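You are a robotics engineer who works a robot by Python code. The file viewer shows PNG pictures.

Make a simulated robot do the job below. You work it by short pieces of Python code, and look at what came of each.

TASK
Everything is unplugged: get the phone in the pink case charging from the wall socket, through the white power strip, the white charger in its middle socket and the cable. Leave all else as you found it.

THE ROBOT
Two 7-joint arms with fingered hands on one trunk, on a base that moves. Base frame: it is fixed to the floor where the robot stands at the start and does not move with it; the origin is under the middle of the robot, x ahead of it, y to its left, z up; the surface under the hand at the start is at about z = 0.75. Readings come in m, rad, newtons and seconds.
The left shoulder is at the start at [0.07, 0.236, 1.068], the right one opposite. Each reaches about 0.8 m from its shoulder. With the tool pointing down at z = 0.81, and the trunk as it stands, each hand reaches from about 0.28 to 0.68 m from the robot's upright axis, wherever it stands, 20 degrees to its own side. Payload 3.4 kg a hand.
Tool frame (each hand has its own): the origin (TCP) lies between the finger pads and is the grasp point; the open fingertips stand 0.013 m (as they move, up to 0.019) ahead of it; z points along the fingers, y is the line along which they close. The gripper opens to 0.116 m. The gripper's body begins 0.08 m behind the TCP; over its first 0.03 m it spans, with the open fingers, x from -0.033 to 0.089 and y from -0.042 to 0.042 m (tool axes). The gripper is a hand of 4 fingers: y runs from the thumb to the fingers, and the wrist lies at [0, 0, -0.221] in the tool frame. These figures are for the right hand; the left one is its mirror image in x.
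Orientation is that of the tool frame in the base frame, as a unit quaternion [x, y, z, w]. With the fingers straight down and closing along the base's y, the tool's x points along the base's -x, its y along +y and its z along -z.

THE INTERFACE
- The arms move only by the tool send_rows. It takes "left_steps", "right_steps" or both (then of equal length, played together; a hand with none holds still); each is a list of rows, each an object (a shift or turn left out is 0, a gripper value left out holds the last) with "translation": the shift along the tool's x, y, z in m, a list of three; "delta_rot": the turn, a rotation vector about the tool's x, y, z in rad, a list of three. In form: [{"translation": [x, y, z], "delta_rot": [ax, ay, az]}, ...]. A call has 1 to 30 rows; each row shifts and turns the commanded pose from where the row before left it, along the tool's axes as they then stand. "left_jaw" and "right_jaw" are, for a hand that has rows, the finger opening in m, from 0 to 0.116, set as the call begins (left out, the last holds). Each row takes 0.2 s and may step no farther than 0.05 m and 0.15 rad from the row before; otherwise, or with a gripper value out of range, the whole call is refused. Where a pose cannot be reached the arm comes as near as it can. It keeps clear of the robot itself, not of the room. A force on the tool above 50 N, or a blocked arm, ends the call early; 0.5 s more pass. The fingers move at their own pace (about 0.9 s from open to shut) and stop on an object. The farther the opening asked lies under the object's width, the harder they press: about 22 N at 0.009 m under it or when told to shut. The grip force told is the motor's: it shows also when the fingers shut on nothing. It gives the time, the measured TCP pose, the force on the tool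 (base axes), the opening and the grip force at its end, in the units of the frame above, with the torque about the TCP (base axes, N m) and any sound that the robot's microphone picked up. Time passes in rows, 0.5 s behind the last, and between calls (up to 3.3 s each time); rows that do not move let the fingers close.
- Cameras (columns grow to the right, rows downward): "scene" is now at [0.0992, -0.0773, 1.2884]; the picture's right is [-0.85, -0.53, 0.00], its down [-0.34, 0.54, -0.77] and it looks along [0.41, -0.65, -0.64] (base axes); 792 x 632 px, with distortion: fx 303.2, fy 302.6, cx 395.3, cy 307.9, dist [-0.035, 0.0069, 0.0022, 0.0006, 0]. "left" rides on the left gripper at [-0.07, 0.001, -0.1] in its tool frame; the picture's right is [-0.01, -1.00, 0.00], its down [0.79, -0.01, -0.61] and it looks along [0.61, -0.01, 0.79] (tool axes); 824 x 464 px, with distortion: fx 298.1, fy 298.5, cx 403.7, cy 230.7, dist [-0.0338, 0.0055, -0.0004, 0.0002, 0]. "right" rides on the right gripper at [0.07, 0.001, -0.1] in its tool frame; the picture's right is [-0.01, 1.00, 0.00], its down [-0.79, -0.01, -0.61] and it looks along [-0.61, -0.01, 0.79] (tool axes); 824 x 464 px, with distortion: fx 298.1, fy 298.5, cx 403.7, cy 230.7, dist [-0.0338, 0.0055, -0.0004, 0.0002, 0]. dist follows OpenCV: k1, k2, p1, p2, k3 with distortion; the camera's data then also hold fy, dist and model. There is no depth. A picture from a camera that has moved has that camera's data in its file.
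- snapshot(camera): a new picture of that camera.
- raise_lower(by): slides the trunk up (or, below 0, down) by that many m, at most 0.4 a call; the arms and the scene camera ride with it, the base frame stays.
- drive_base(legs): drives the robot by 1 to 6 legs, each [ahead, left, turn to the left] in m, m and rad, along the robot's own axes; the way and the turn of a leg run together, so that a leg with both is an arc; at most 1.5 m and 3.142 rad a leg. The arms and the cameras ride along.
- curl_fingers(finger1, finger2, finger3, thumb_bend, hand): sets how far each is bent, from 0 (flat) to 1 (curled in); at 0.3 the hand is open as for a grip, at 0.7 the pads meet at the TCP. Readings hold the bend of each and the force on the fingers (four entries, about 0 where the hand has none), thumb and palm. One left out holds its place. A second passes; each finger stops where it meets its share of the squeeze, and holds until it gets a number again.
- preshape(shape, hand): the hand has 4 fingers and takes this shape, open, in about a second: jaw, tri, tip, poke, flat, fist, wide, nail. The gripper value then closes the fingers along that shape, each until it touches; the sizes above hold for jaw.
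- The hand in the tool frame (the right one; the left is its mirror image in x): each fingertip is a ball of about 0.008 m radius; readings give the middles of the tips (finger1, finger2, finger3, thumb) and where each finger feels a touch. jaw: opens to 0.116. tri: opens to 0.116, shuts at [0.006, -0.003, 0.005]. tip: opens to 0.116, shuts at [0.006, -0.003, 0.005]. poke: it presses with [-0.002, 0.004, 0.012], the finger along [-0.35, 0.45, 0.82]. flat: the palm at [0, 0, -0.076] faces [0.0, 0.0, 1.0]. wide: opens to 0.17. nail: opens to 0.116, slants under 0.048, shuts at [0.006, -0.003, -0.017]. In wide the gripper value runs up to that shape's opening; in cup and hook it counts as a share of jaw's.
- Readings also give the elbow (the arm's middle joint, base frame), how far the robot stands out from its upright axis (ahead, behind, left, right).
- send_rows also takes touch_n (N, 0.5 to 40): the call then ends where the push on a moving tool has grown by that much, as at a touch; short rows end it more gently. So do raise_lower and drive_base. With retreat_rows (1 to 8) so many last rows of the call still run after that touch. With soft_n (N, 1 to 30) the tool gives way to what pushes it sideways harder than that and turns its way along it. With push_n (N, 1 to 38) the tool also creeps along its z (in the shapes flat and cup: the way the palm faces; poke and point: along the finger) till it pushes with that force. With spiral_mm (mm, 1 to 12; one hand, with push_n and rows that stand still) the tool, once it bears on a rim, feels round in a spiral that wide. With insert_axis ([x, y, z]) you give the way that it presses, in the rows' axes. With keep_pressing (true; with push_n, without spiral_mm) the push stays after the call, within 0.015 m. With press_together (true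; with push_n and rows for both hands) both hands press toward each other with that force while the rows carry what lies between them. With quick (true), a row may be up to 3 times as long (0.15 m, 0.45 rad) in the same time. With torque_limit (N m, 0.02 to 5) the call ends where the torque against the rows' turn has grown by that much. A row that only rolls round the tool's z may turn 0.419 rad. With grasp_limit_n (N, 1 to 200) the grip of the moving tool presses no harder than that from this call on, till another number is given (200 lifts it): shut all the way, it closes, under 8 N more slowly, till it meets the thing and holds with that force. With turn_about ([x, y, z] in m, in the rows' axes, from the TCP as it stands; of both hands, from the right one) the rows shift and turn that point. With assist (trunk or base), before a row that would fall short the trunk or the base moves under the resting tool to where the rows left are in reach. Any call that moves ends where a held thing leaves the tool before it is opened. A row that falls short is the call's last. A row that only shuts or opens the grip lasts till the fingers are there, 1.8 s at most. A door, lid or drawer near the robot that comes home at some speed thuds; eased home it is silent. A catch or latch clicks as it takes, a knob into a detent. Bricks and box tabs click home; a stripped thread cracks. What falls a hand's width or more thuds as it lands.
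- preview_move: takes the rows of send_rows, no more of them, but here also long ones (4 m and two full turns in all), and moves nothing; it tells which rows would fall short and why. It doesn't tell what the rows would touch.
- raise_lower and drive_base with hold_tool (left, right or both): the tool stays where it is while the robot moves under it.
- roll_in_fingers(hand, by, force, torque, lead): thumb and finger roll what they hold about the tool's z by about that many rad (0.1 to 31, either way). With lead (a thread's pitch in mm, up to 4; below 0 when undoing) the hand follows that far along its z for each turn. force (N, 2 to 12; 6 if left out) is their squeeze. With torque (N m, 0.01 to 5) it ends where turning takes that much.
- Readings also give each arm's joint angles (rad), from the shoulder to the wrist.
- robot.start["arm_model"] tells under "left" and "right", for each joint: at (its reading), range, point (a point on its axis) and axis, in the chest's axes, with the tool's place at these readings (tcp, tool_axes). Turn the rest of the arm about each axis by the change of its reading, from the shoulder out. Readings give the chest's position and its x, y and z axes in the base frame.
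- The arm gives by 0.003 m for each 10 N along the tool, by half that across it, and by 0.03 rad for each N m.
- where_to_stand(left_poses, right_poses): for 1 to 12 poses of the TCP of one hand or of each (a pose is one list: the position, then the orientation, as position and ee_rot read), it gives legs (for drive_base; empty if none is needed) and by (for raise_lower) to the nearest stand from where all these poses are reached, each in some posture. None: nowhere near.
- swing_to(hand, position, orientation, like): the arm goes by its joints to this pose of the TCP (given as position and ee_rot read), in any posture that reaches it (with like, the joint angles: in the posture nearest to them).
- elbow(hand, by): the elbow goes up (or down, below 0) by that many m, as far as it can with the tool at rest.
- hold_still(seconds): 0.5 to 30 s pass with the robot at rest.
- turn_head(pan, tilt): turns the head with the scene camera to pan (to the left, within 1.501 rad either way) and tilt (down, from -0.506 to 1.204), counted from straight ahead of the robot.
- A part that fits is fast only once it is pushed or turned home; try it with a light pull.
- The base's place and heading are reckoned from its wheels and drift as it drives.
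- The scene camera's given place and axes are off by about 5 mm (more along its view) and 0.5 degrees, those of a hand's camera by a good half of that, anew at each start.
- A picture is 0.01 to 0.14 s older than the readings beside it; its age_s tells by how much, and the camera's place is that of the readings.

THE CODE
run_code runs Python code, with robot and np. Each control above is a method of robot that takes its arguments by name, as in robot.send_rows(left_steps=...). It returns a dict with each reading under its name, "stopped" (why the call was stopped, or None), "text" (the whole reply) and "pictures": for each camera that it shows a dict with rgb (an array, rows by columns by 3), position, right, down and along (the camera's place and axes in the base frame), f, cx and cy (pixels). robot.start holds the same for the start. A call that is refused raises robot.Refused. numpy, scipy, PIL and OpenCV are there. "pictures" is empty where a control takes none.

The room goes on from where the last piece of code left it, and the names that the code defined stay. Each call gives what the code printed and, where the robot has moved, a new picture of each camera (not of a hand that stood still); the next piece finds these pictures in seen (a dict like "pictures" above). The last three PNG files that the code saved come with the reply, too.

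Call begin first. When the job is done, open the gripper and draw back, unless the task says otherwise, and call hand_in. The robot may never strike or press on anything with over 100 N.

Request:
begin()

```text
The code runs in /workdir/runs/start0.
time_s: 0.0
left_position: [0.4742, -0.0248, 0.926]
left_ee_rot: [-0.001, 1.0, 0.0, -0.001]
left_force: [-0.2, -0.3, -0.2]
left_torque: [-0.02, 0.01, -0.01]
left_finger_gap: 0.1162
left_finger_force: 0.1
left_shape: jaw
left_bend: [0.3, 0.3, 0.3, 0.3]
left_finger forces: [0.0, 0.0, 0.0, 0.1, 0.0, 0.0]
left_fingertips: [[-0.0199, 0.0664, 0.0048], [0.0192, 0.0665, 0.0047], [0.0195, -0.0655, 0.0048], [-0.0187, -0.0658, 0.0053]]
left_joint angles: [1.587, 0.136, -1.339, 1.363, -1.606, 1.803, -0.346]
left_elbow: [0.3435, 0.2456, 1.0803]
right_position: [0.2141, -0.672, 0.9366]
right_ee_rot: [0.0, 1.0, 0.0, -0.001]
right_force: [0.9, 1.1, -0.8]
right_torque: [-0.02, 0.0, 0.0]
right_finger_gap: 0.1161
right_finger_force: 0.1
right_shape: jaw
right_bend: [0.3, 0.3, 0.3, 0.3]
right_finger forces: [0.0, 0.0, 0.0, 0.0, 0.0, 0.0]
right_fingertips: [[0.0194, 0.0657, 0.0046], [-0.0192, 0.066, 0.0043], [-0.0192, -0.0663, 0.0053], [0.0191, -0.066, 0.0053]]
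right_joint angles: [0.705, 2.224, -1.031, 1.478, -1.066, 1.426, 0.929]
right_elbow: [-0.0119, -0.4671, 1.1919]
trunk travel left (down, up): [-0.575, 0.365]
robot x, y, heading: [-0.0001, 0.0026, -0.003]
stands out: [0.57, 0.263, 0.31, 0.747]
chest position: [0.0022, -0.0035, 1.0673]
chest axes: [[1.0, 0.0, -0.0018], [0.0, 1.0, 0.0021], [0.0018, -0.0021, 1.0]]
head pan, tilt: [-1.011, 0.688]
at 0 s; pictures: scene, right, left
```

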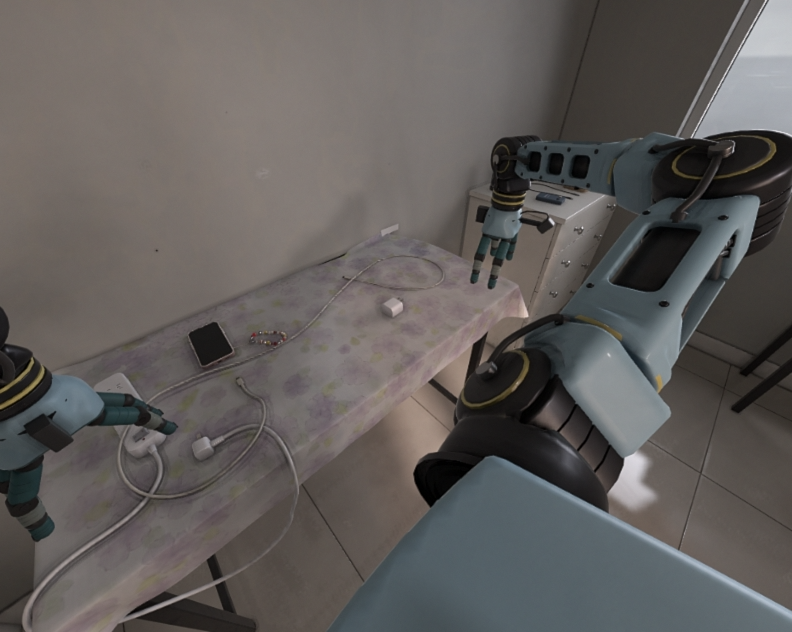

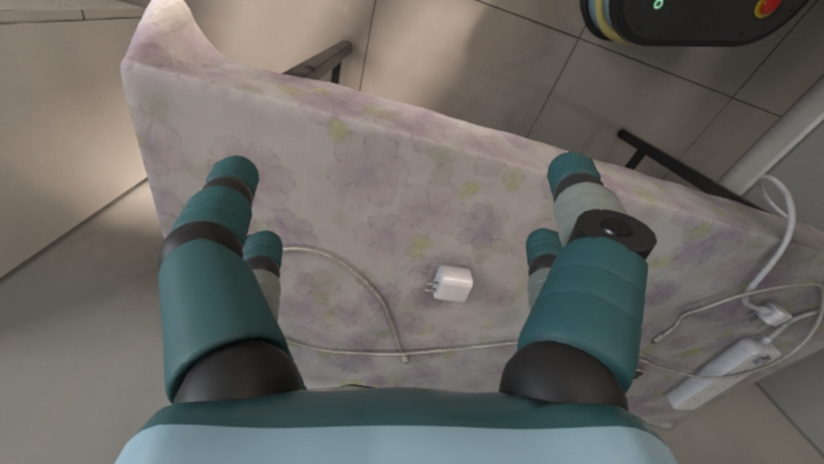

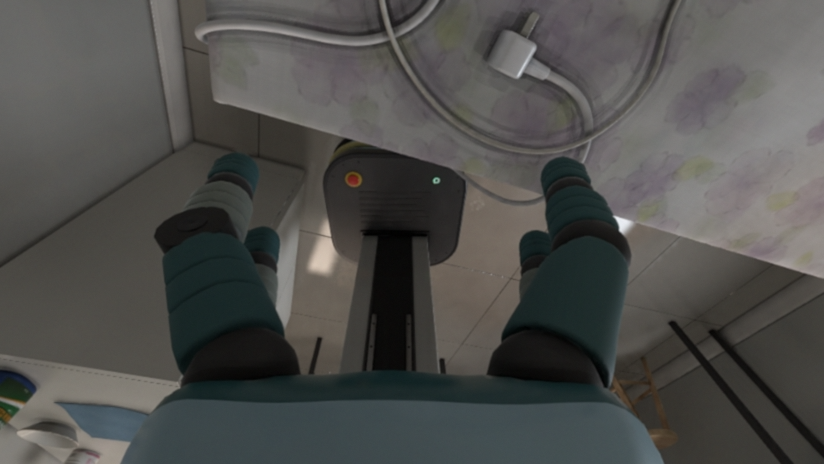

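```python
import cv2, os, json
from PIL import Image
print(robot.start.keys())
print(robot.start['arm_model'])
for k,v in robot.start['pictures'].items():
    print(k, {a:(b if a!='rgb' else b.shape) for a,b in v.items()})
def crop(pic, x0,y0,x1,y1, s=4, name='c.png', gain=1.0):
    im = pic['rgb'][y0:y1,x0:x1].astype(np.float32)*gain
    im = np.clip(im,0,255).astype(np.uint8)
    im = cv2.resize(im,None,fx=s,fy=s,interpolation=cv2.INTER_CUBIC)
    Image.fromarray(im).save(name)
P=robot.start['pictures']
crop(P['scene'],0,280,330,632,4,'a.png',1.6)
crop(P['scene'],280,180,560,380,5,'b.png',1.6)
print([m for m in dir(robot) if not m.startswith('_')])
```

```text
dict_keys(['stopped', 'text', 'time_s', 'left_position', 'left_ee_rot', 'left_force', 'left_torque', 'left_finger_gap', 'left_finger_force', 'left_shape', 'left_bend', 'left_finger forces', 'left_fingertips', 'left_joint angles', 'left_elbow', 'right_position', 'right_ee_rot', 'right_force', 'right_torque', 'right_finger_gap', 'right_finger_force', 'right_shape', 'right_bend', 'right_finger forces', 'right_fingertips', 'right_joint angles', 'right_elbow', 'trunk travel left (down, up)', 'robot x, y, heading', 'stands out', 'chest position', 'chest axes', 'head pan, tilt', 'pictures', 'arm_model'])
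{'left': {'at': [1.58581, 0.13666, -1.33832, 1.36258, -1.60623, 1.80223, -0.34627], 'range': [[-1.15192, 2.96706], [-0.40143, 2.56563], [-2.56563, 2.56563], [0.03491, 2.51327], [-2.86234, 2.86234], [-2.00713, 2.00713], [-3.00197, 3.00197]], 'point': [[0.068, 0.1714, -0.0001], [0.068, 0.2383, -0.0003], [0.1493, 0.2495, 0.0011], [0.3426, 0.2479, 0.011], [0.4018, 0.1686, 0.0326], [0.47, -0.0201, 0.0807], [0.4702, -0.0203, 0.0257]], 'axis': [[0.0, -1.0, 0.0021], [-0.0169, 0.0021, 0.9999], [-0.9905, -0.1362, -0.0165], [0.0478, -0.2303, -0.972], [-0.3306, 0.9146, -0.2329], [0.9403, 0.3404, 0.002], [-0.0031, 0.0028, 1.0]], 'slides': [False, False, False, False, False, False, False], 'tcp': [0.4707, -0.0207, -0.1407], 'tool_axes': [[-1.0, -0.001, -0.0031], [-0.001, 1.0, -0.0028], [0.0031, -0.0028, -1.0]]}, 'right': {'at': [0.70459, 2.22425, -1.03149, 1.47899, -1.06692, 1.42593, 0.92921], 'range': [[-1.15192, 2.96706], [-0.40143, 2.56563], [-2.56563, 2.56563], [0.03491, 2.51327], [-2.86234, 2.86234], [-2.00713, 2.00713], [-3.00197, 3.00197]], 'point': [[0.068, -0.167, 0.0006], [0.068, -0.2339, 0.0007], [0.0357, -0.299, 0.0388], [-0.016, -0.4658, 0.1223], [0.0476, -0.5446, 0.1224], [0.2113, -0.6669, 0.0934], [0.2114, -0.667, 0.0384]], 'axis': [[0.0, -1.0, 0.0021], [-0.7607, -0.0013, -0.6492], [-0.3946, -0.7931, 0.464], [0.388, 0.3139, 0.8665], [0.7932, -0.5926, -0.1405], [0.5984, 0.8012, -0.001], [0.0026, -0.0031, -1.0]], 'slides': [False, False, False, False, False, False, False], 'tcp': [0.2118, -0.6676, -0.128], 'tool_axes': [[-1.0, 0.0, -0.0026], [0.0, 1.0, -0.0031], [0.0026, -0.0031, -1.0]]}}
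scene {'position': array([ 0.0992, -0.0773,  1.2884]), 'right': array([-8.470e-01, -5.316e-01,  5.000e-04]), 'down': array([-0.339 ,  0.5395, -0.7707]), 'along': array([ 0.4094, -0.6529, -0.6372]), 'f': 303.2, 'cx': 395.3, 'cy': 307.9, 'fy': 302.6, 'dist': array([-0.035 ,  0.0069,  0.0022,  0.0006,  0.    ]), 'model': 'radial', 'age_s': 0.044, 'rgb': (632, 792, 3)}
right {'position': array([ 0.1462, -0.6706,  1.0376]), 'right': array([9.1e-03, 1.0e+00, 5.0e-04]), 'down': array([ 0.7947, -0.0076,  0.6069]), 'along': array([ 0.6068, -0.0051, -0.7948]), 'f': 298.1, 'cx': 403.7, 'cy': 230.7, 'fy': 298.5, 'dist': array([-0.0338,  0.0055, -0.0004,  0.0002,  0.    ]), 'model': 'radial', 'age_s': 0.025, 'rgb': (464, 824, 3)}
left {'position': array([ 0.5421, -0.0246,  1.0261]), 'right': array([ 1.050e-02, -9.999e-01, -3.000e-04]), 'down': array([-0.7949, -0.0086,  0.6067]), 'along': array([-0.6067, -0.0061, -0.795 ]), 'f': 298.1, 'cx': 403.7, 'cy': 230.7, 'fy': 298.5, 'dist': array([-0.0338,  0.0055, -0.0004,  0.0002,  0.    ]), 'model': 'radial', 'age_s': 0.045, 'rgb': (464, 824, 3)}
['Refused', 'start']
at 0 s; pictures: a.png, b.png
```

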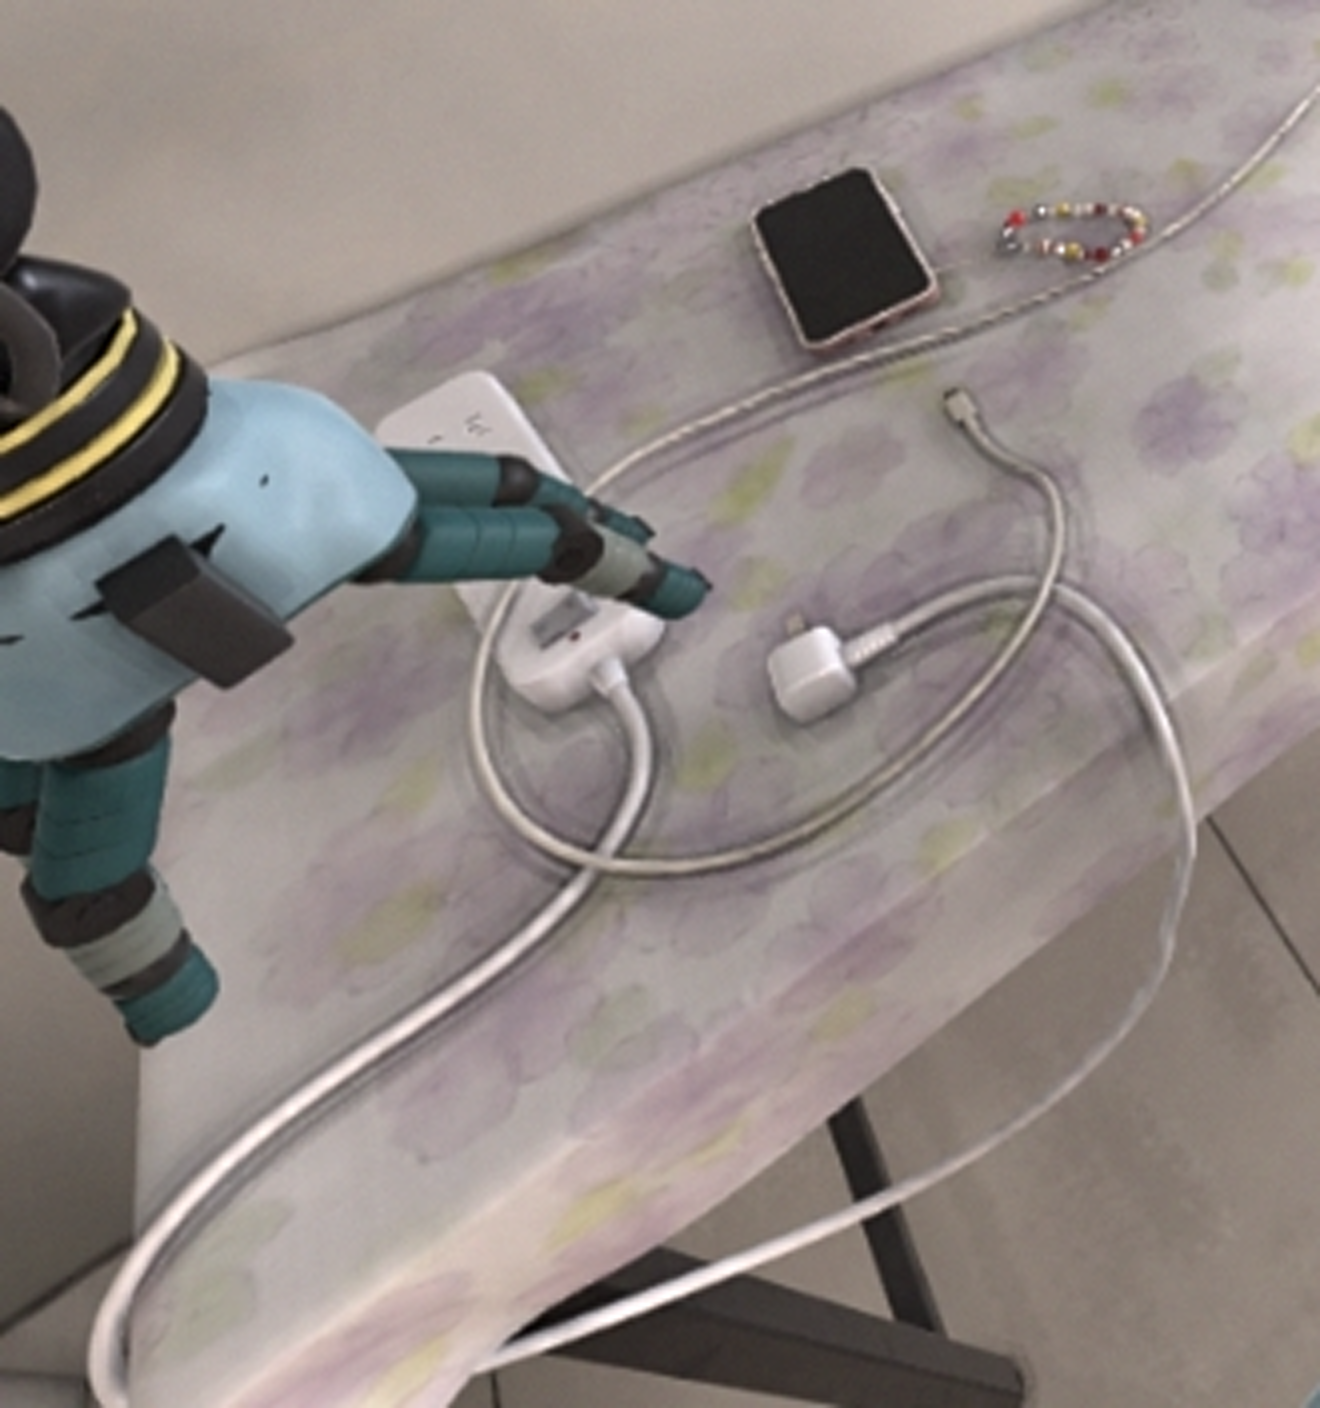

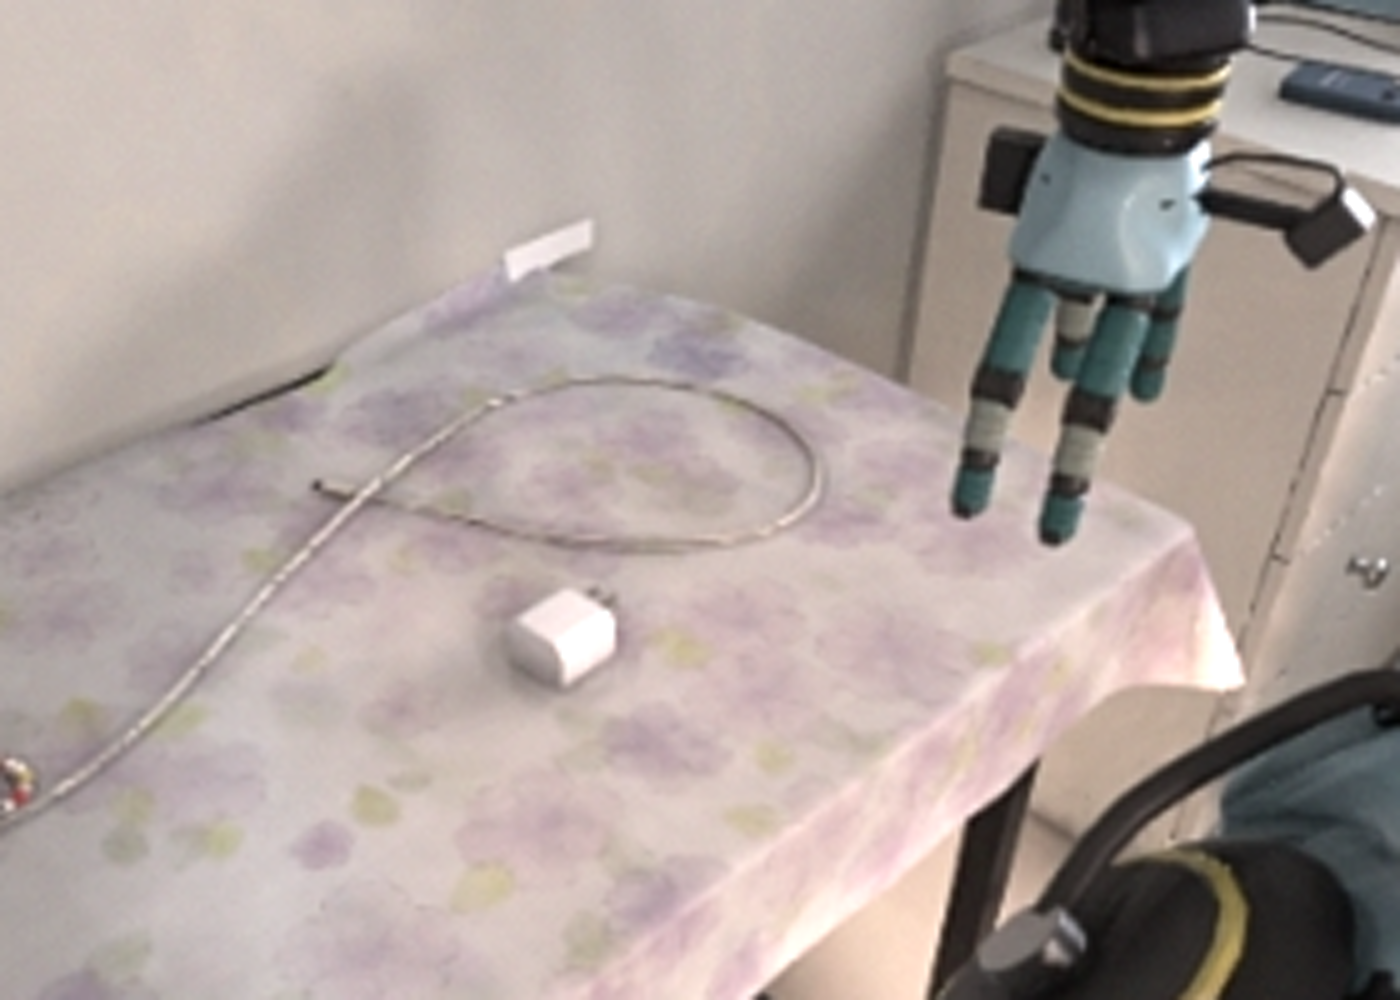

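```python
from scipy.spatial.transform import Rotation as Rot
np.set_printoptions(precision=4, suppress=True, linewidth=160)
def Kof(p): return np.array([[p['f'],0,p['cx']],[0,p.get('fy',p['f']),p['cy']],[0,0,1.]])
def Rof(p):
    R=np.array([p['right'],p['down'],p['along']]).T
    u,s,vt=np.linalg.svd(R); return u@vt
def ray(p,u,v):
    n=cv2.undistortPointsIter(np.array([[[u,v]]],float),Kof(p),np.array(p['dist']),None,None,(3,50,1e-9))[0,0]
    d=Rof(p)@np.array([n[0],n[1],1.]); return np.array(p['position']),d/np.linalg.norm(d)
def onz(p,u,v,z):
    o,d=ray(p,u,v); return o+d*(z-o[2])/d[2]
def onplane(p,u,v,p0,n):
    o,d=ray(p,u,v); return o+d*np.dot(np.array(p0)-o,n)/np.dot(d,n)
def proj(p,X):
    X=np.atleast_2d(np.array(X,float)); c=(X-p['position'])@Rof(p)
    uv,_=cv2.projectPoints(c,np.zeros(3),np.zeros(3),Kof(p),np.array(p['dist'])); return uv[:,0,:].squeeze()
def tri(obs):
    A=np.zeros((3,3));b=np.zeros(3)
    for p,u,v in obs:
        o,d=ray(p,u,v); M=np.eye(3)-np.outer(d,d); A+=M; b+=M@o
    X=np.linalg.solve(A,b)
    return X,[np.round(proj(p,X)-[u,v],1) for p,u,v in obs]
def save(p,name,gain=1.0,s=1):
    h,w=p['rgb'].shape[:2]; crop(p,0,0,w,h,s,name,gain)
H={}
for i,(pan,tilt) in enumerate([(-0.4,0.6),(0.3,0.6),(1.1,0.6)]):
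    r=robot.turn_head(pan=pan,tilt=tilt)
    p=r['pictures'].get('scene') or robot.snapshot(camera='scene')['pictures']['scene']
    H[i]=p; save(p,f'h{i}.png',1.5,1.5)
print(r['text'])
```

```text
time_s: 4.4
left_position: [0.4738, -0.0248, 0.9257]
left_ee_rot: [-0.001, 1.0, 0.0, -0.002]
left_force: [0.6, -0.5, 0.2]
left_torque: [0.0, -0.03, 0.0]
left_finger_gap: 0.1162
left_finger_force: 0.2
left_shape: jaw
left_bend: [0.3, 0.3, 0.3, 0.3]
left_finger forces: [0.0, 0.1, 0.1, 0.0, 0.0, 0.0]
left_fingertips: [[-0.0199, 0.0664, 0.0048], [0.0192, 0.0665, 0.0047], [0.0195, -0.0655, 0.0048], [-0.0187, -0.0658, 0.0053]]
left_joint angles: [1.587, 0.136, -1.339, 1.363, -1.606, 1.803, -0.346]
left_elbow: [0.3437, 0.2463, 1.0804]
right_position: [0.2143, -0.6718, 0.9365]
right_ee_rot: [0.0, 1.0, 0.0, -0.001]
right_force: [0.2, 0.5, 0.0]
right_torque: [-0.01, 0.01, -0.04]
right_finger_gap: 0.1161
right_finger_force: 0.0
right_shape: jaw
right_bend: [0.3, 0.3, 0.3, 0.3]
right_finger forces: [0.1, 0.0, 0.1, 0.0, 0.0, 0.0]
right_fingertips: [[0.0194, 0.0657, 0.0046], [-0.0192, 0.066, 0.0043], [-0.0192, -0.0663, 0.0053], [0.0191, -0.066, 0.0053]]
right_joint angles: [0.703, 2.224, -1.03, 1.478, -1.066, 1.428, 0.93]
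right_elbow: [-0.0161, -0.465, 1.1923]
trunk travel left (down, up): [-0.575, 0.365]
robot x, y, heading: [-0.0001, 0.0026, -0.003]
stands out: [0.569, 0.263, 0.31, 0.747]
chest position: [0.0022, -0.0034, 1.0673]
chest axes: [[1.0, 0.0, -0.0018], [0.0, 1.0, 0.002], [0.0018, -0.002, 1.0]]
head pan, tilt: [1.101, 0.602]
at 4 s; pictures: scene, h0.png, h1.png, h2.png
```

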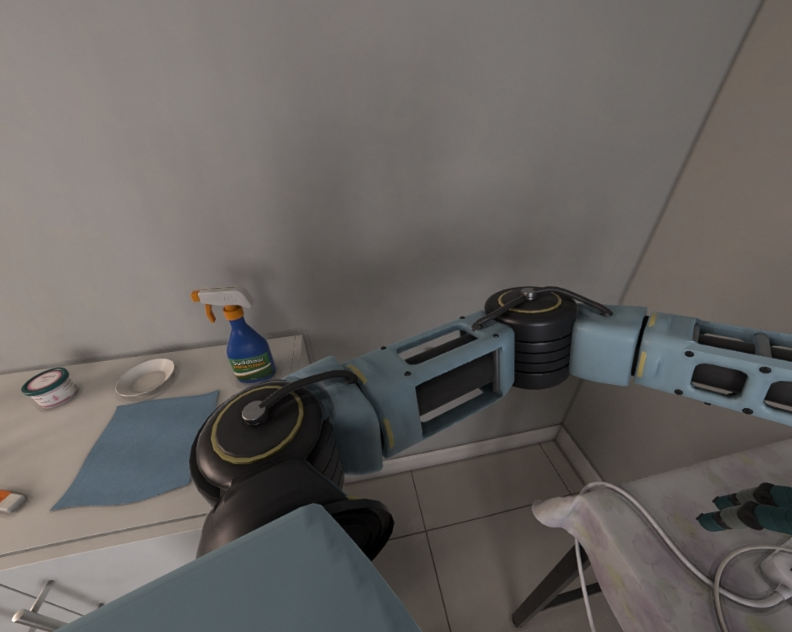

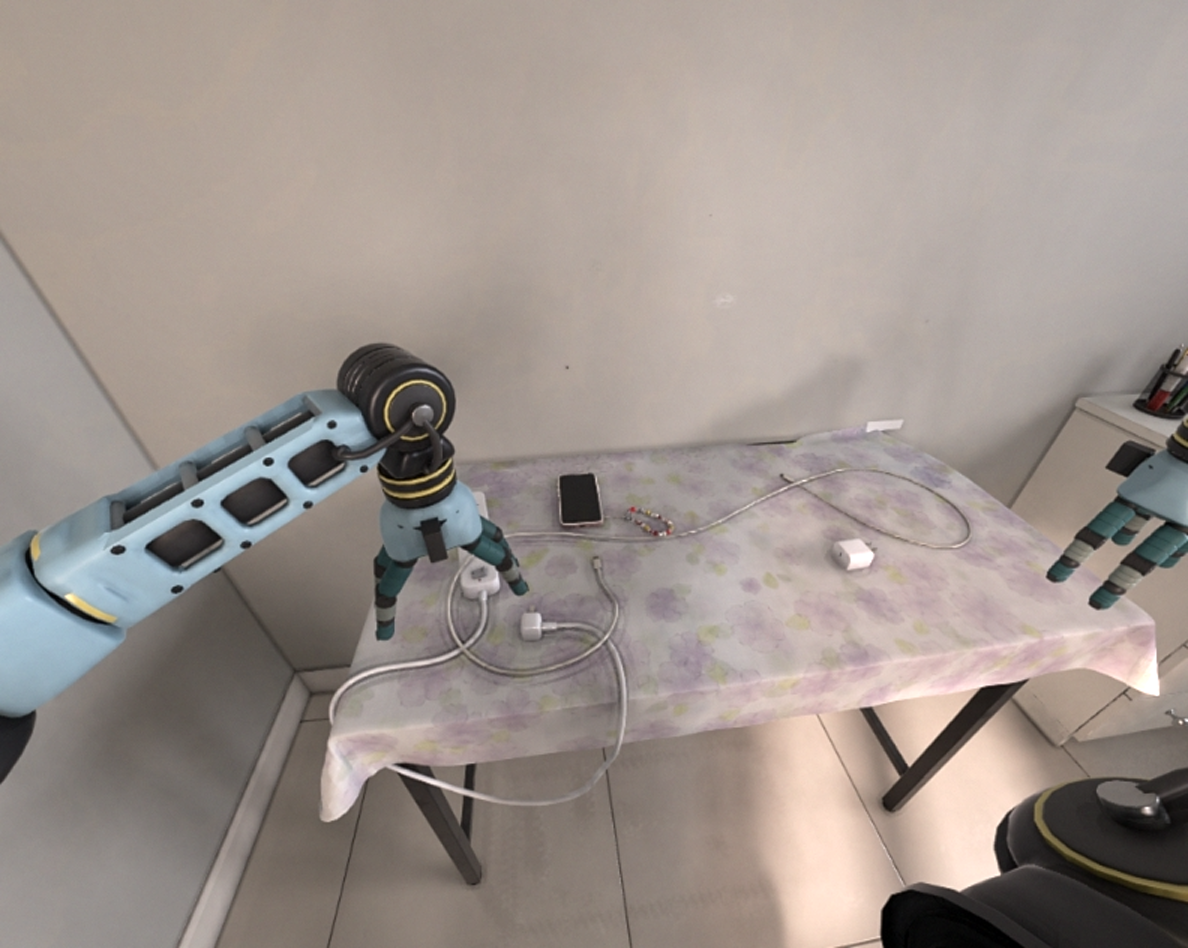

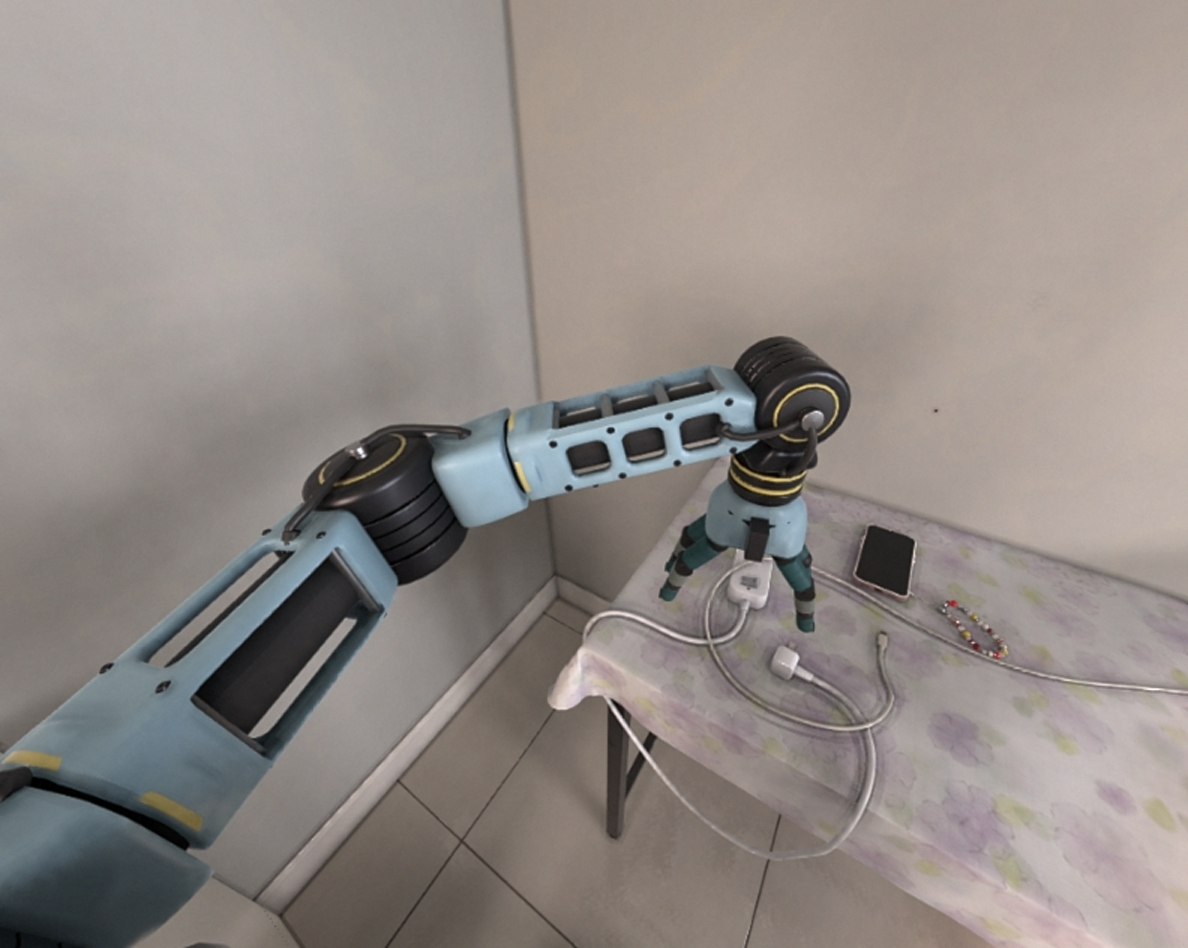

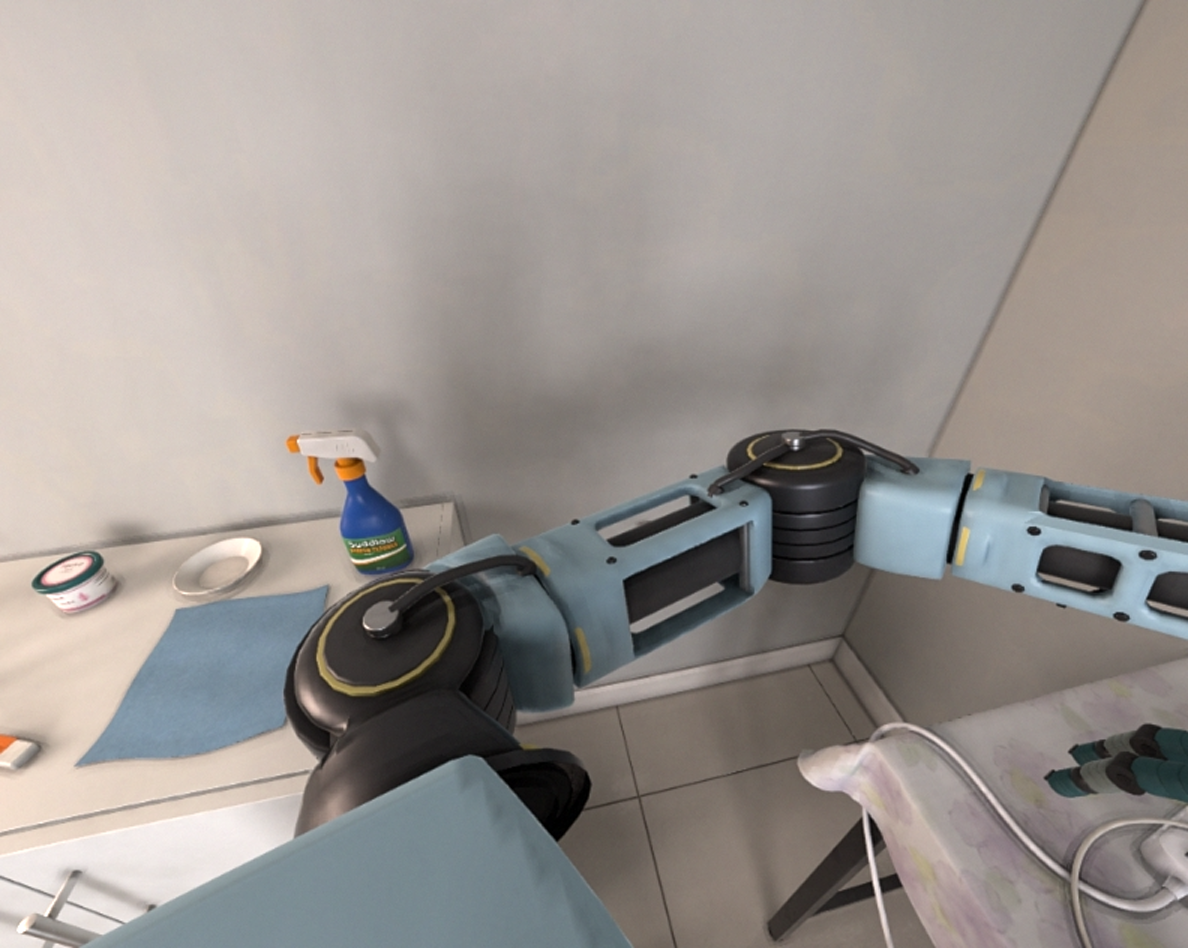

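```python
p=H[0]
for n,(u,v) in dict(FL=(335,735),FR=(1155,622),BR=(890,432),BL=(460,465),phone=(580,500),chg=(853,555),plug=(531,626),c1=(598,562),c2=(783,477),strip=(481,585)).items():
    print(n,onz(p,u/1.5,v/1.5,0.75))
S={'r':r}
def upd(r):
    S['r']=r; return r
def pose(h,r=None):
    r=r or S['r']; return np.array(r[h+'_position']),Rot.from_quat(r[h+'_ee_rot'])
def brief(r,h=None):
    hs=[h] if h else ['left','right']
    out=f"t={r['time_s']} stopped={r['stopped']}"
    for k in hs:
        out+=f"\n {k}: p={r[k+'_position']} q={r[k+'_ee_rot']} F={r[k+'_force']} T={r[k+'_torque']} gap={r[k+'_finger_gap']} gf={r[k+'_finger_force']} ff={r[k+'_finger forces']}"
    known=set(robot.start.keys())
    for k in r:
        if k not in known: out+=f"\n  {k}: {r[k]}"
    extra=[l for l in r['text'].split('\n') if l.split(':')[0] not in r]
    if extra: out+='\n  TXT '+' | '.join(extra)
    print(out)
def mkrows(p0,R0,p1,R1,step=0.03,astep=0.1,n=None):
    dp=np.array(p1)-p0; rv=(R0.inv()*R1).as_rotvec()
    if n is None: n=max(1,int(np.ceil(max(np.linalg.norm(dp)/step,np.linalg.norm(rv)/astep))))
    rows=[];R=R0
    for i in range(n):
        rows.append({'translation':R.inv().apply(dp/n).tolist(),'delta_rot':(rv/n).tolist()})
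        R=R*Rot.from_rotvec(rv/n)
    return rows
def move(h,p1=None,R1=None,step=0.03,astep=0.1,jaw=None,n=None,quiet=False,**kw):
    p0,R0=pose(h)
    if p1 is None: p1=p0
    if R1 is None: R1=R0
    rows=mkrows(p0,R0,p1,R1,step,astep,n)
    while rows:
        a={h+'_steps':rows[:30]}; rows=rows[30:]
        if jaw is not None: a[h+'_jaw']=jaw
        r=upd(robot.send_rows(**a,**kw))
        if r['stopped']: break
    if not quiet: brief(r,h)
    return r
def prev(h,p1,R1):
    p0,R0=pose(h)
    r=robot.preview_move(**{h+'_steps':mkrows(p0,R0,p1,R1,n=10)})
    print(r['text']); return r
def snap(c):
    return robot.snapshot(camera=c)['pictures'][c]
def Rzy(z,y):
    z=np.array(z,float);z/=np.linalg.norm(z);y=np.array(y,float);y-=z*y.dot(z);y/=np.linalg.norm(y)
    return Rot.from_matrix(np.array([np.cross(y,z),y,z]).T)
p0,R0=pose('left')
prev('left',[0.38,0.25,0.96],R0)
```

```text
FL [0.4747 0.1402 0.75  ]
FR [ 0.1808 -0.932   0.75  ]
BR [ 0.7076 -1.0428  0.75  ]
BL [ 0.9643 -0.0834  0.75  ]
phone [ 0.7584 -0.2733  0.75  ]
chg [ 0.4513 -0.6337  0.75  ]
plug [ 0.5286 -0.1092  0.75  ]
c1 [ 0.6018 -0.2425  0.75  ]
c2 [ 0.6662 -0.6786  0.75  ]
strip [ 0.6279 -0.0597  0.75  ]
every row is in reach
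left fingertips at the last pose, as now bent (base frame): [[0.399, 0.317, 0.955], [0.361, 0.317, 0.955], [0.361, 0.185, 0.955], [0.399, 0.185, 0.955]]
at 4 s; pictures: scene
```

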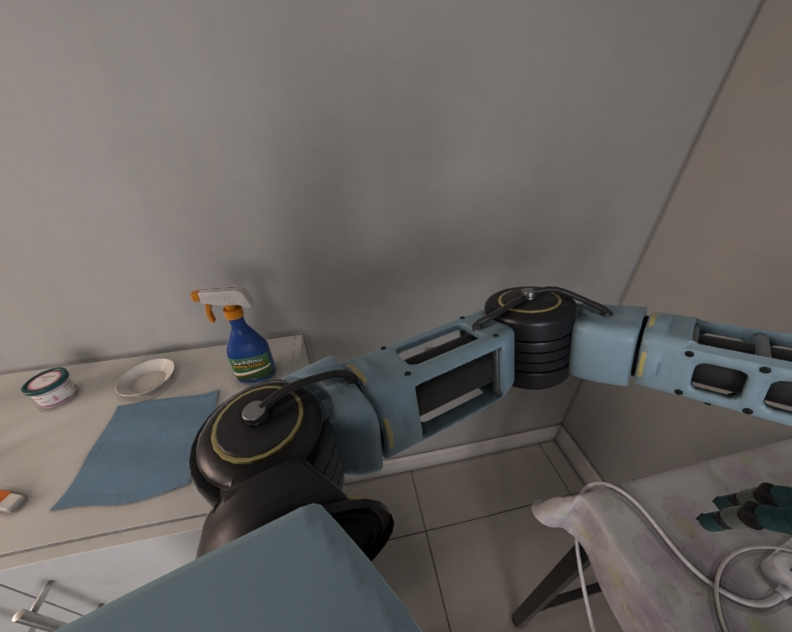

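```python
p=H[2]
print(onz(p,385,476,0),onz(p,556,438,0),onz(p,590,490,0), 'bottle',onz(p,255,378,0.8),'cab corner',onz(p,303,335,0.8), onz(p,200,520,0.8))
move('left',[0.40,0.20,0.96],R0)
r=upd(robot.turn_head(pan=-0.15,tilt=0.6))
p=snap('scene'); H[3]=p
crop(p,250,200,600,520,4,'a.png',1.5)
```

```text
[0.3431 0.673  0.    ] [1.129  0.4638 0.    ] [ 1.0591  0.2378 -0.    ] bottle [0.0255 0.6239 0.8   ] cab corner [0.1535 0.7238 0.8   ] [-0.079   0.3691  0.8   ]
t=7.3 stopped=None
 left: p=[0.3976, 0.2022, 0.9591] q=[0.0, 1.0, 0.0, -0.002] F=[-0.1, 0.5, 0.1] T=[0.01, -0.01, 0.02] gap=0.1162 gf=0.0 ff=[0.0, 0.0, 0.0, 0.0, 0.1, 0.0]
  left joints allow a turn about the tool's z of: [2.443, -3.491]
at 9 s; pictures: scene, left, a.png
```

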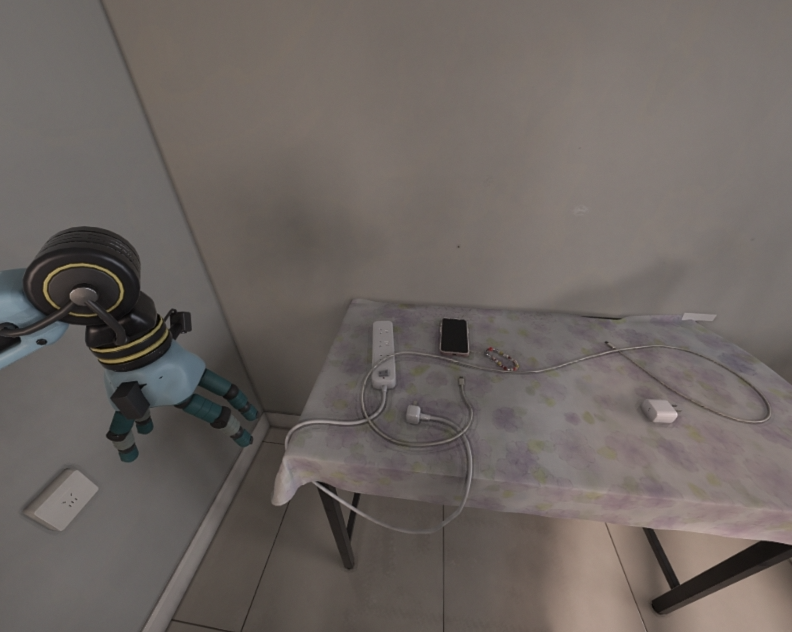

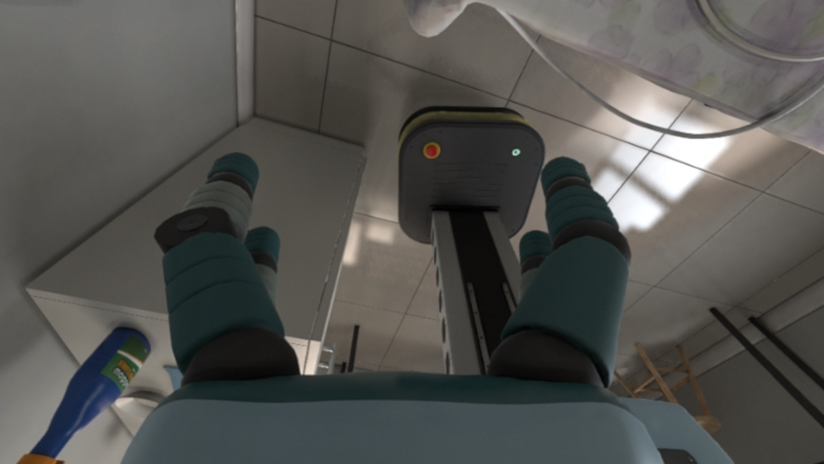

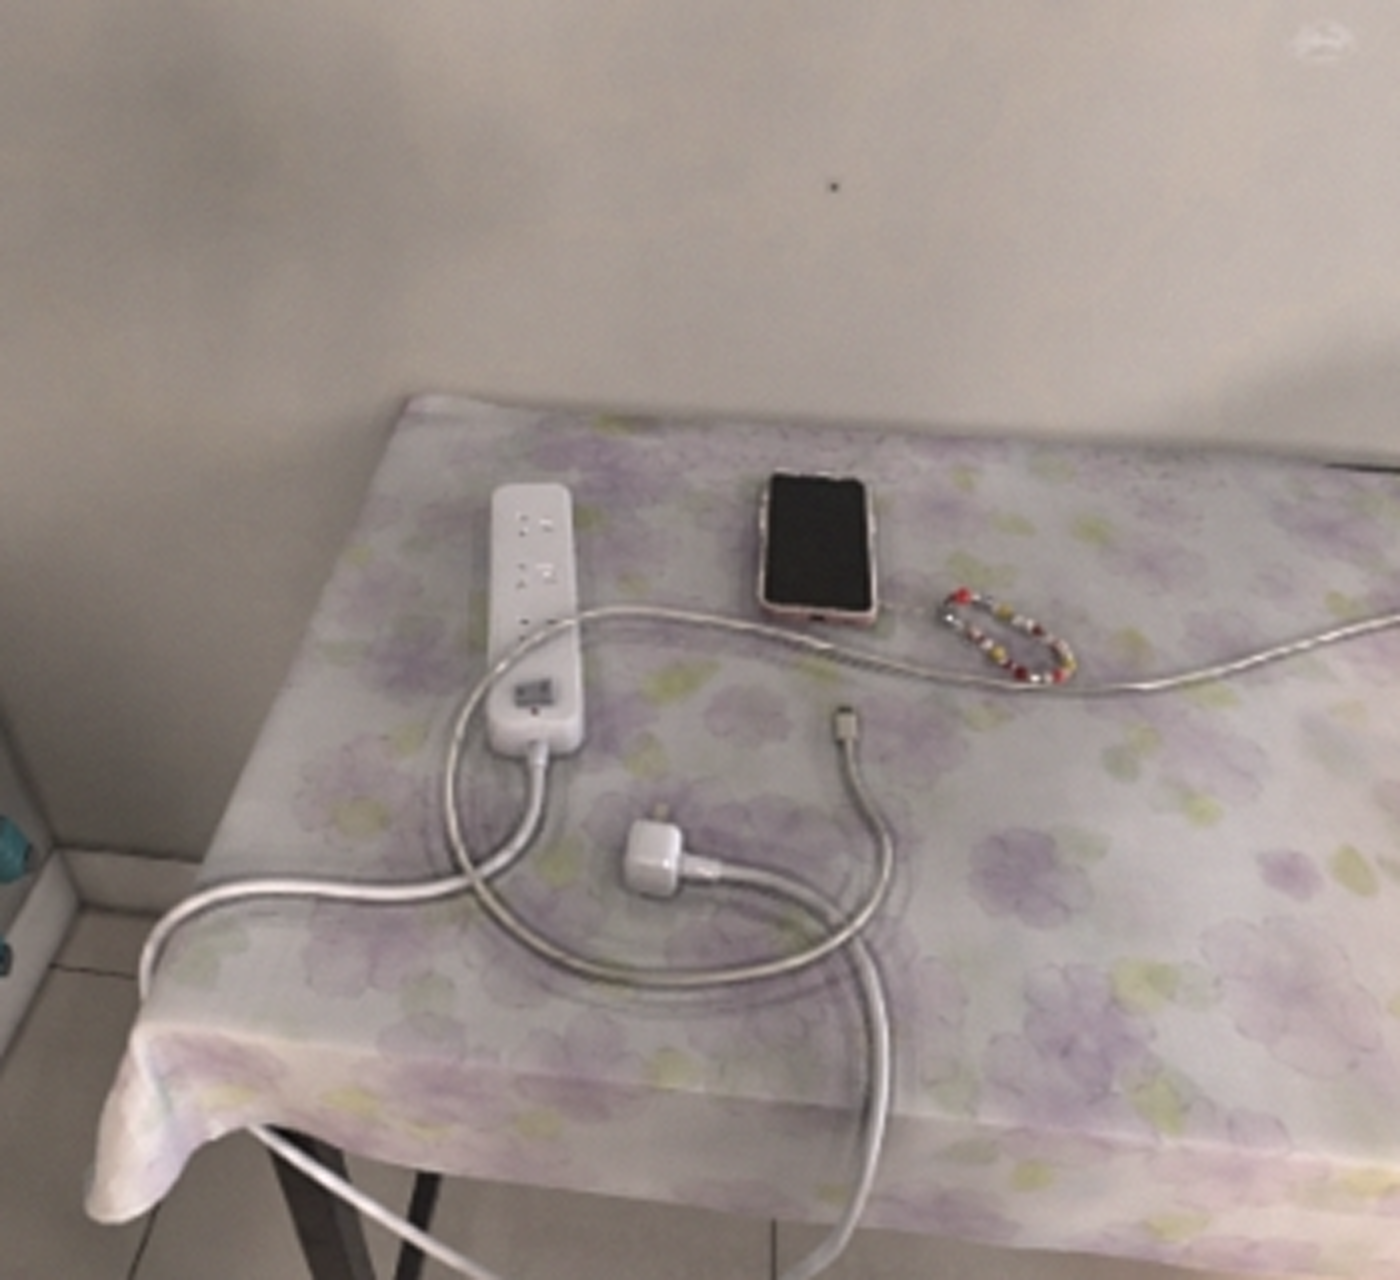

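```python
th=np.arctan2(0.4638-0.673,1.129-0.3431); print(np.degrees(th), np.degrees(np.arctan2(-0.932-0.1402,0.1808-0.4747))+90)
th=np.radians(-15.1)
U=np.array([np.cos(th),np.sin(th),0]);V=np.array([-np.sin(th),np.cos(th),0]);Z=np.array([0,0,1.])
print('wall v',np.dot([0.3431,0.673,0],V),np.dot([1.129,0.4638,0],V))
print(onplane(H[3],69,498,[0.3431,0.673,0],V))
r=upd(robot.turn_head(pan=0.8,tilt=0.6))
p=snap('scene'); H[4]=p
```

```text
-14.906003418129359 -15.328795577386359
wall v 0.7391421774970112 0.7418957964593346
[0.5216 0.6248 0.6191]
at 11 s; pictures: scene
```

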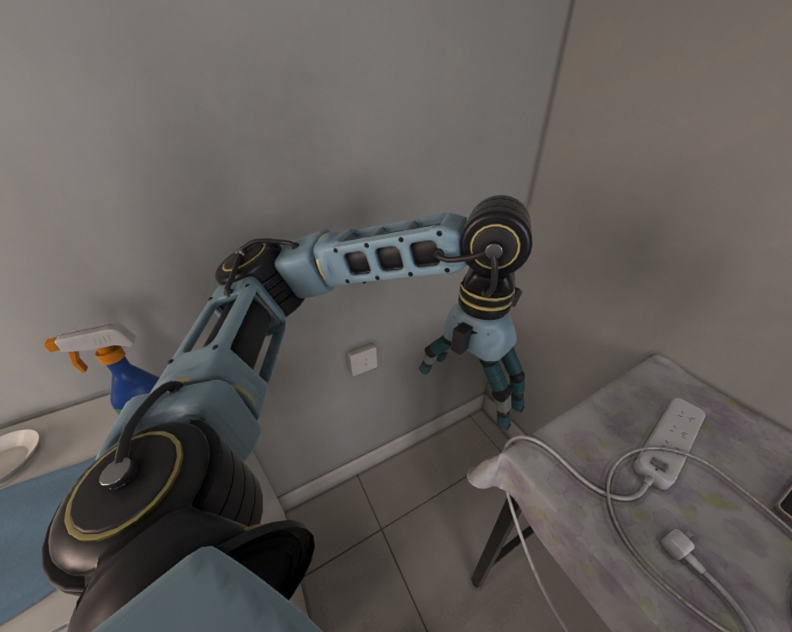

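```python
def W(u,v,z): return U*u+V*v+Z*z
def uvz(X): X=np.array(X); return np.array([X@U,X@V,X@Z]).T
# nominal camera in tool frame
CAM={}
for h in ['left','right']:
    pp=robot.start['pictures'][h]; pt,Rt=pose(h,robot.start)
    CAM[h]=(Rt.inv().apply(pp['position']-pt),Rt.inv()*Rot.from_matrix(Rof(pp)))
    print(h,CAM[h][0],CAM[h][1].as_matrix().T)
def campose(h,cpos,along,up):
    along=np.array(along,float);along/=np.linalg.norm(along)
    dn=-np.array(up,float);dn-=along*dn.dot(along);dn/=np.linalg.norm(dn)
    Rc=Rot.from_matrix(np.array([np.cross(dn,along),dn,along]).T)
    Rt=Rc*CAM[h][1].inv()
    return np.array(cpos)-Rt.apply(CAM[h][0]),Rt
r=upd(robot.turn_head(pan=-0.15,tilt=0.7))
pt,Rt=campose('left',W(0.56,0.02,0.95),-Z,U)
print(pt,Rt.as_matrix().T)
prev('left',pt,Rt)
```

```text
left [-0.0677  0.0001 -0.1002] [[-0.0085 -1.      0.0003]
 [ 0.7961 -0.007  -0.6051]
 [ 0.6051 -0.0049  0.7962]]
right [ 0.0681  0.0014 -0.1009] [[-0.0091  1.     -0.0005]
 [-0.7935 -0.0076 -0.6085]
 [-0.6084 -0.0051  0.7936]]
[ 0.5525 -0.1279  0.8292] [[-0.7664  0.2156 -0.6051]
 [ 0.2672  0.9636  0.0049]
 [ 0.5841 -0.1579 -0.7962]]
every row is in reach
left fingertips at the last pose, as now bent (base frame): [[0.589, -0.07, 0.839], [0.56, -0.062, 0.816], [0.525, -0.189, 0.815], [0.554, -0.198, 0.839]]
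at 12 s; pictures: scene
```

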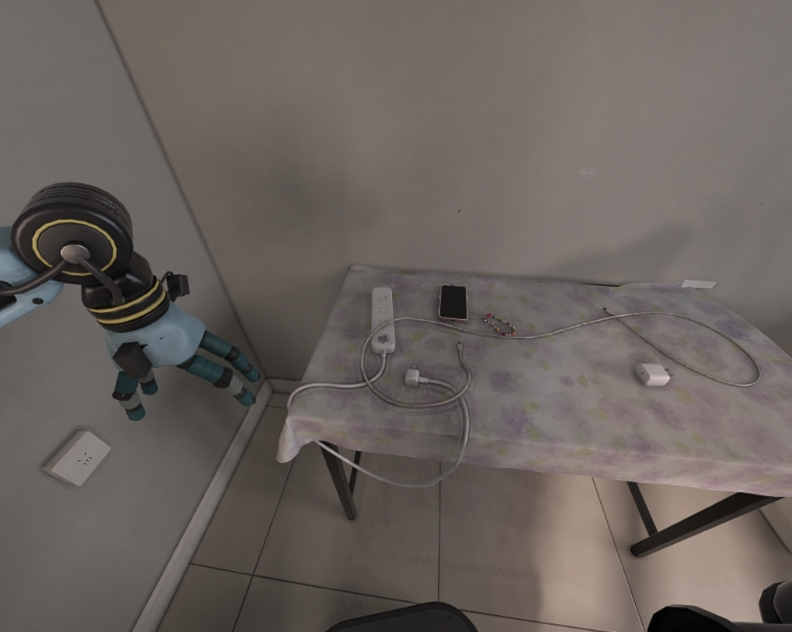

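```python
move('left',pt+[0,0,0.08],Rt)
move('left',pt,Rt)
L={}
L[0]=snap('left'); save(L[0],'a.png',1.5,2)
print(S['r']['left_joint angles'],S['r']['left_elbow'])
```

```text
t=15.6 stopped=None
 left: p=[0.5524, -0.1283, 0.9106] q=[0.128, 0.939, -0.041, 0.318] F=[0.7, -0.2, -0.1] T=[0.01, 0.01, 0.03] gap=0.1162 gf=0.1 ff=[0.0, 0.0, 0.0, 0.0, 0.1, 0.1]
  left joints allow a turn about the tool's z of: [2.618, -3.84]
t=16.8 stopped=None
 left: p=[0.5572, -0.1278, 0.8303] q=[0.13, 0.938, -0.04, 0.318] F=[-0.6, -0.6, 0.2] T=[-0.02, 0.04, 0.01] gap=0.1162 gf=0.1 ff=[0.0, 0.1, 0.1, 0.1, 0.0, 0.1]
  left joints allow a turn about the tool's z of: [2.793, -3.665]
[1.497, -0.024, -1.686, 1.354, -2.246, 1.199, -0.3] [0.3403, 0.2005, 1.0462]
at 17 s; pictures: scene, left, a.png
```

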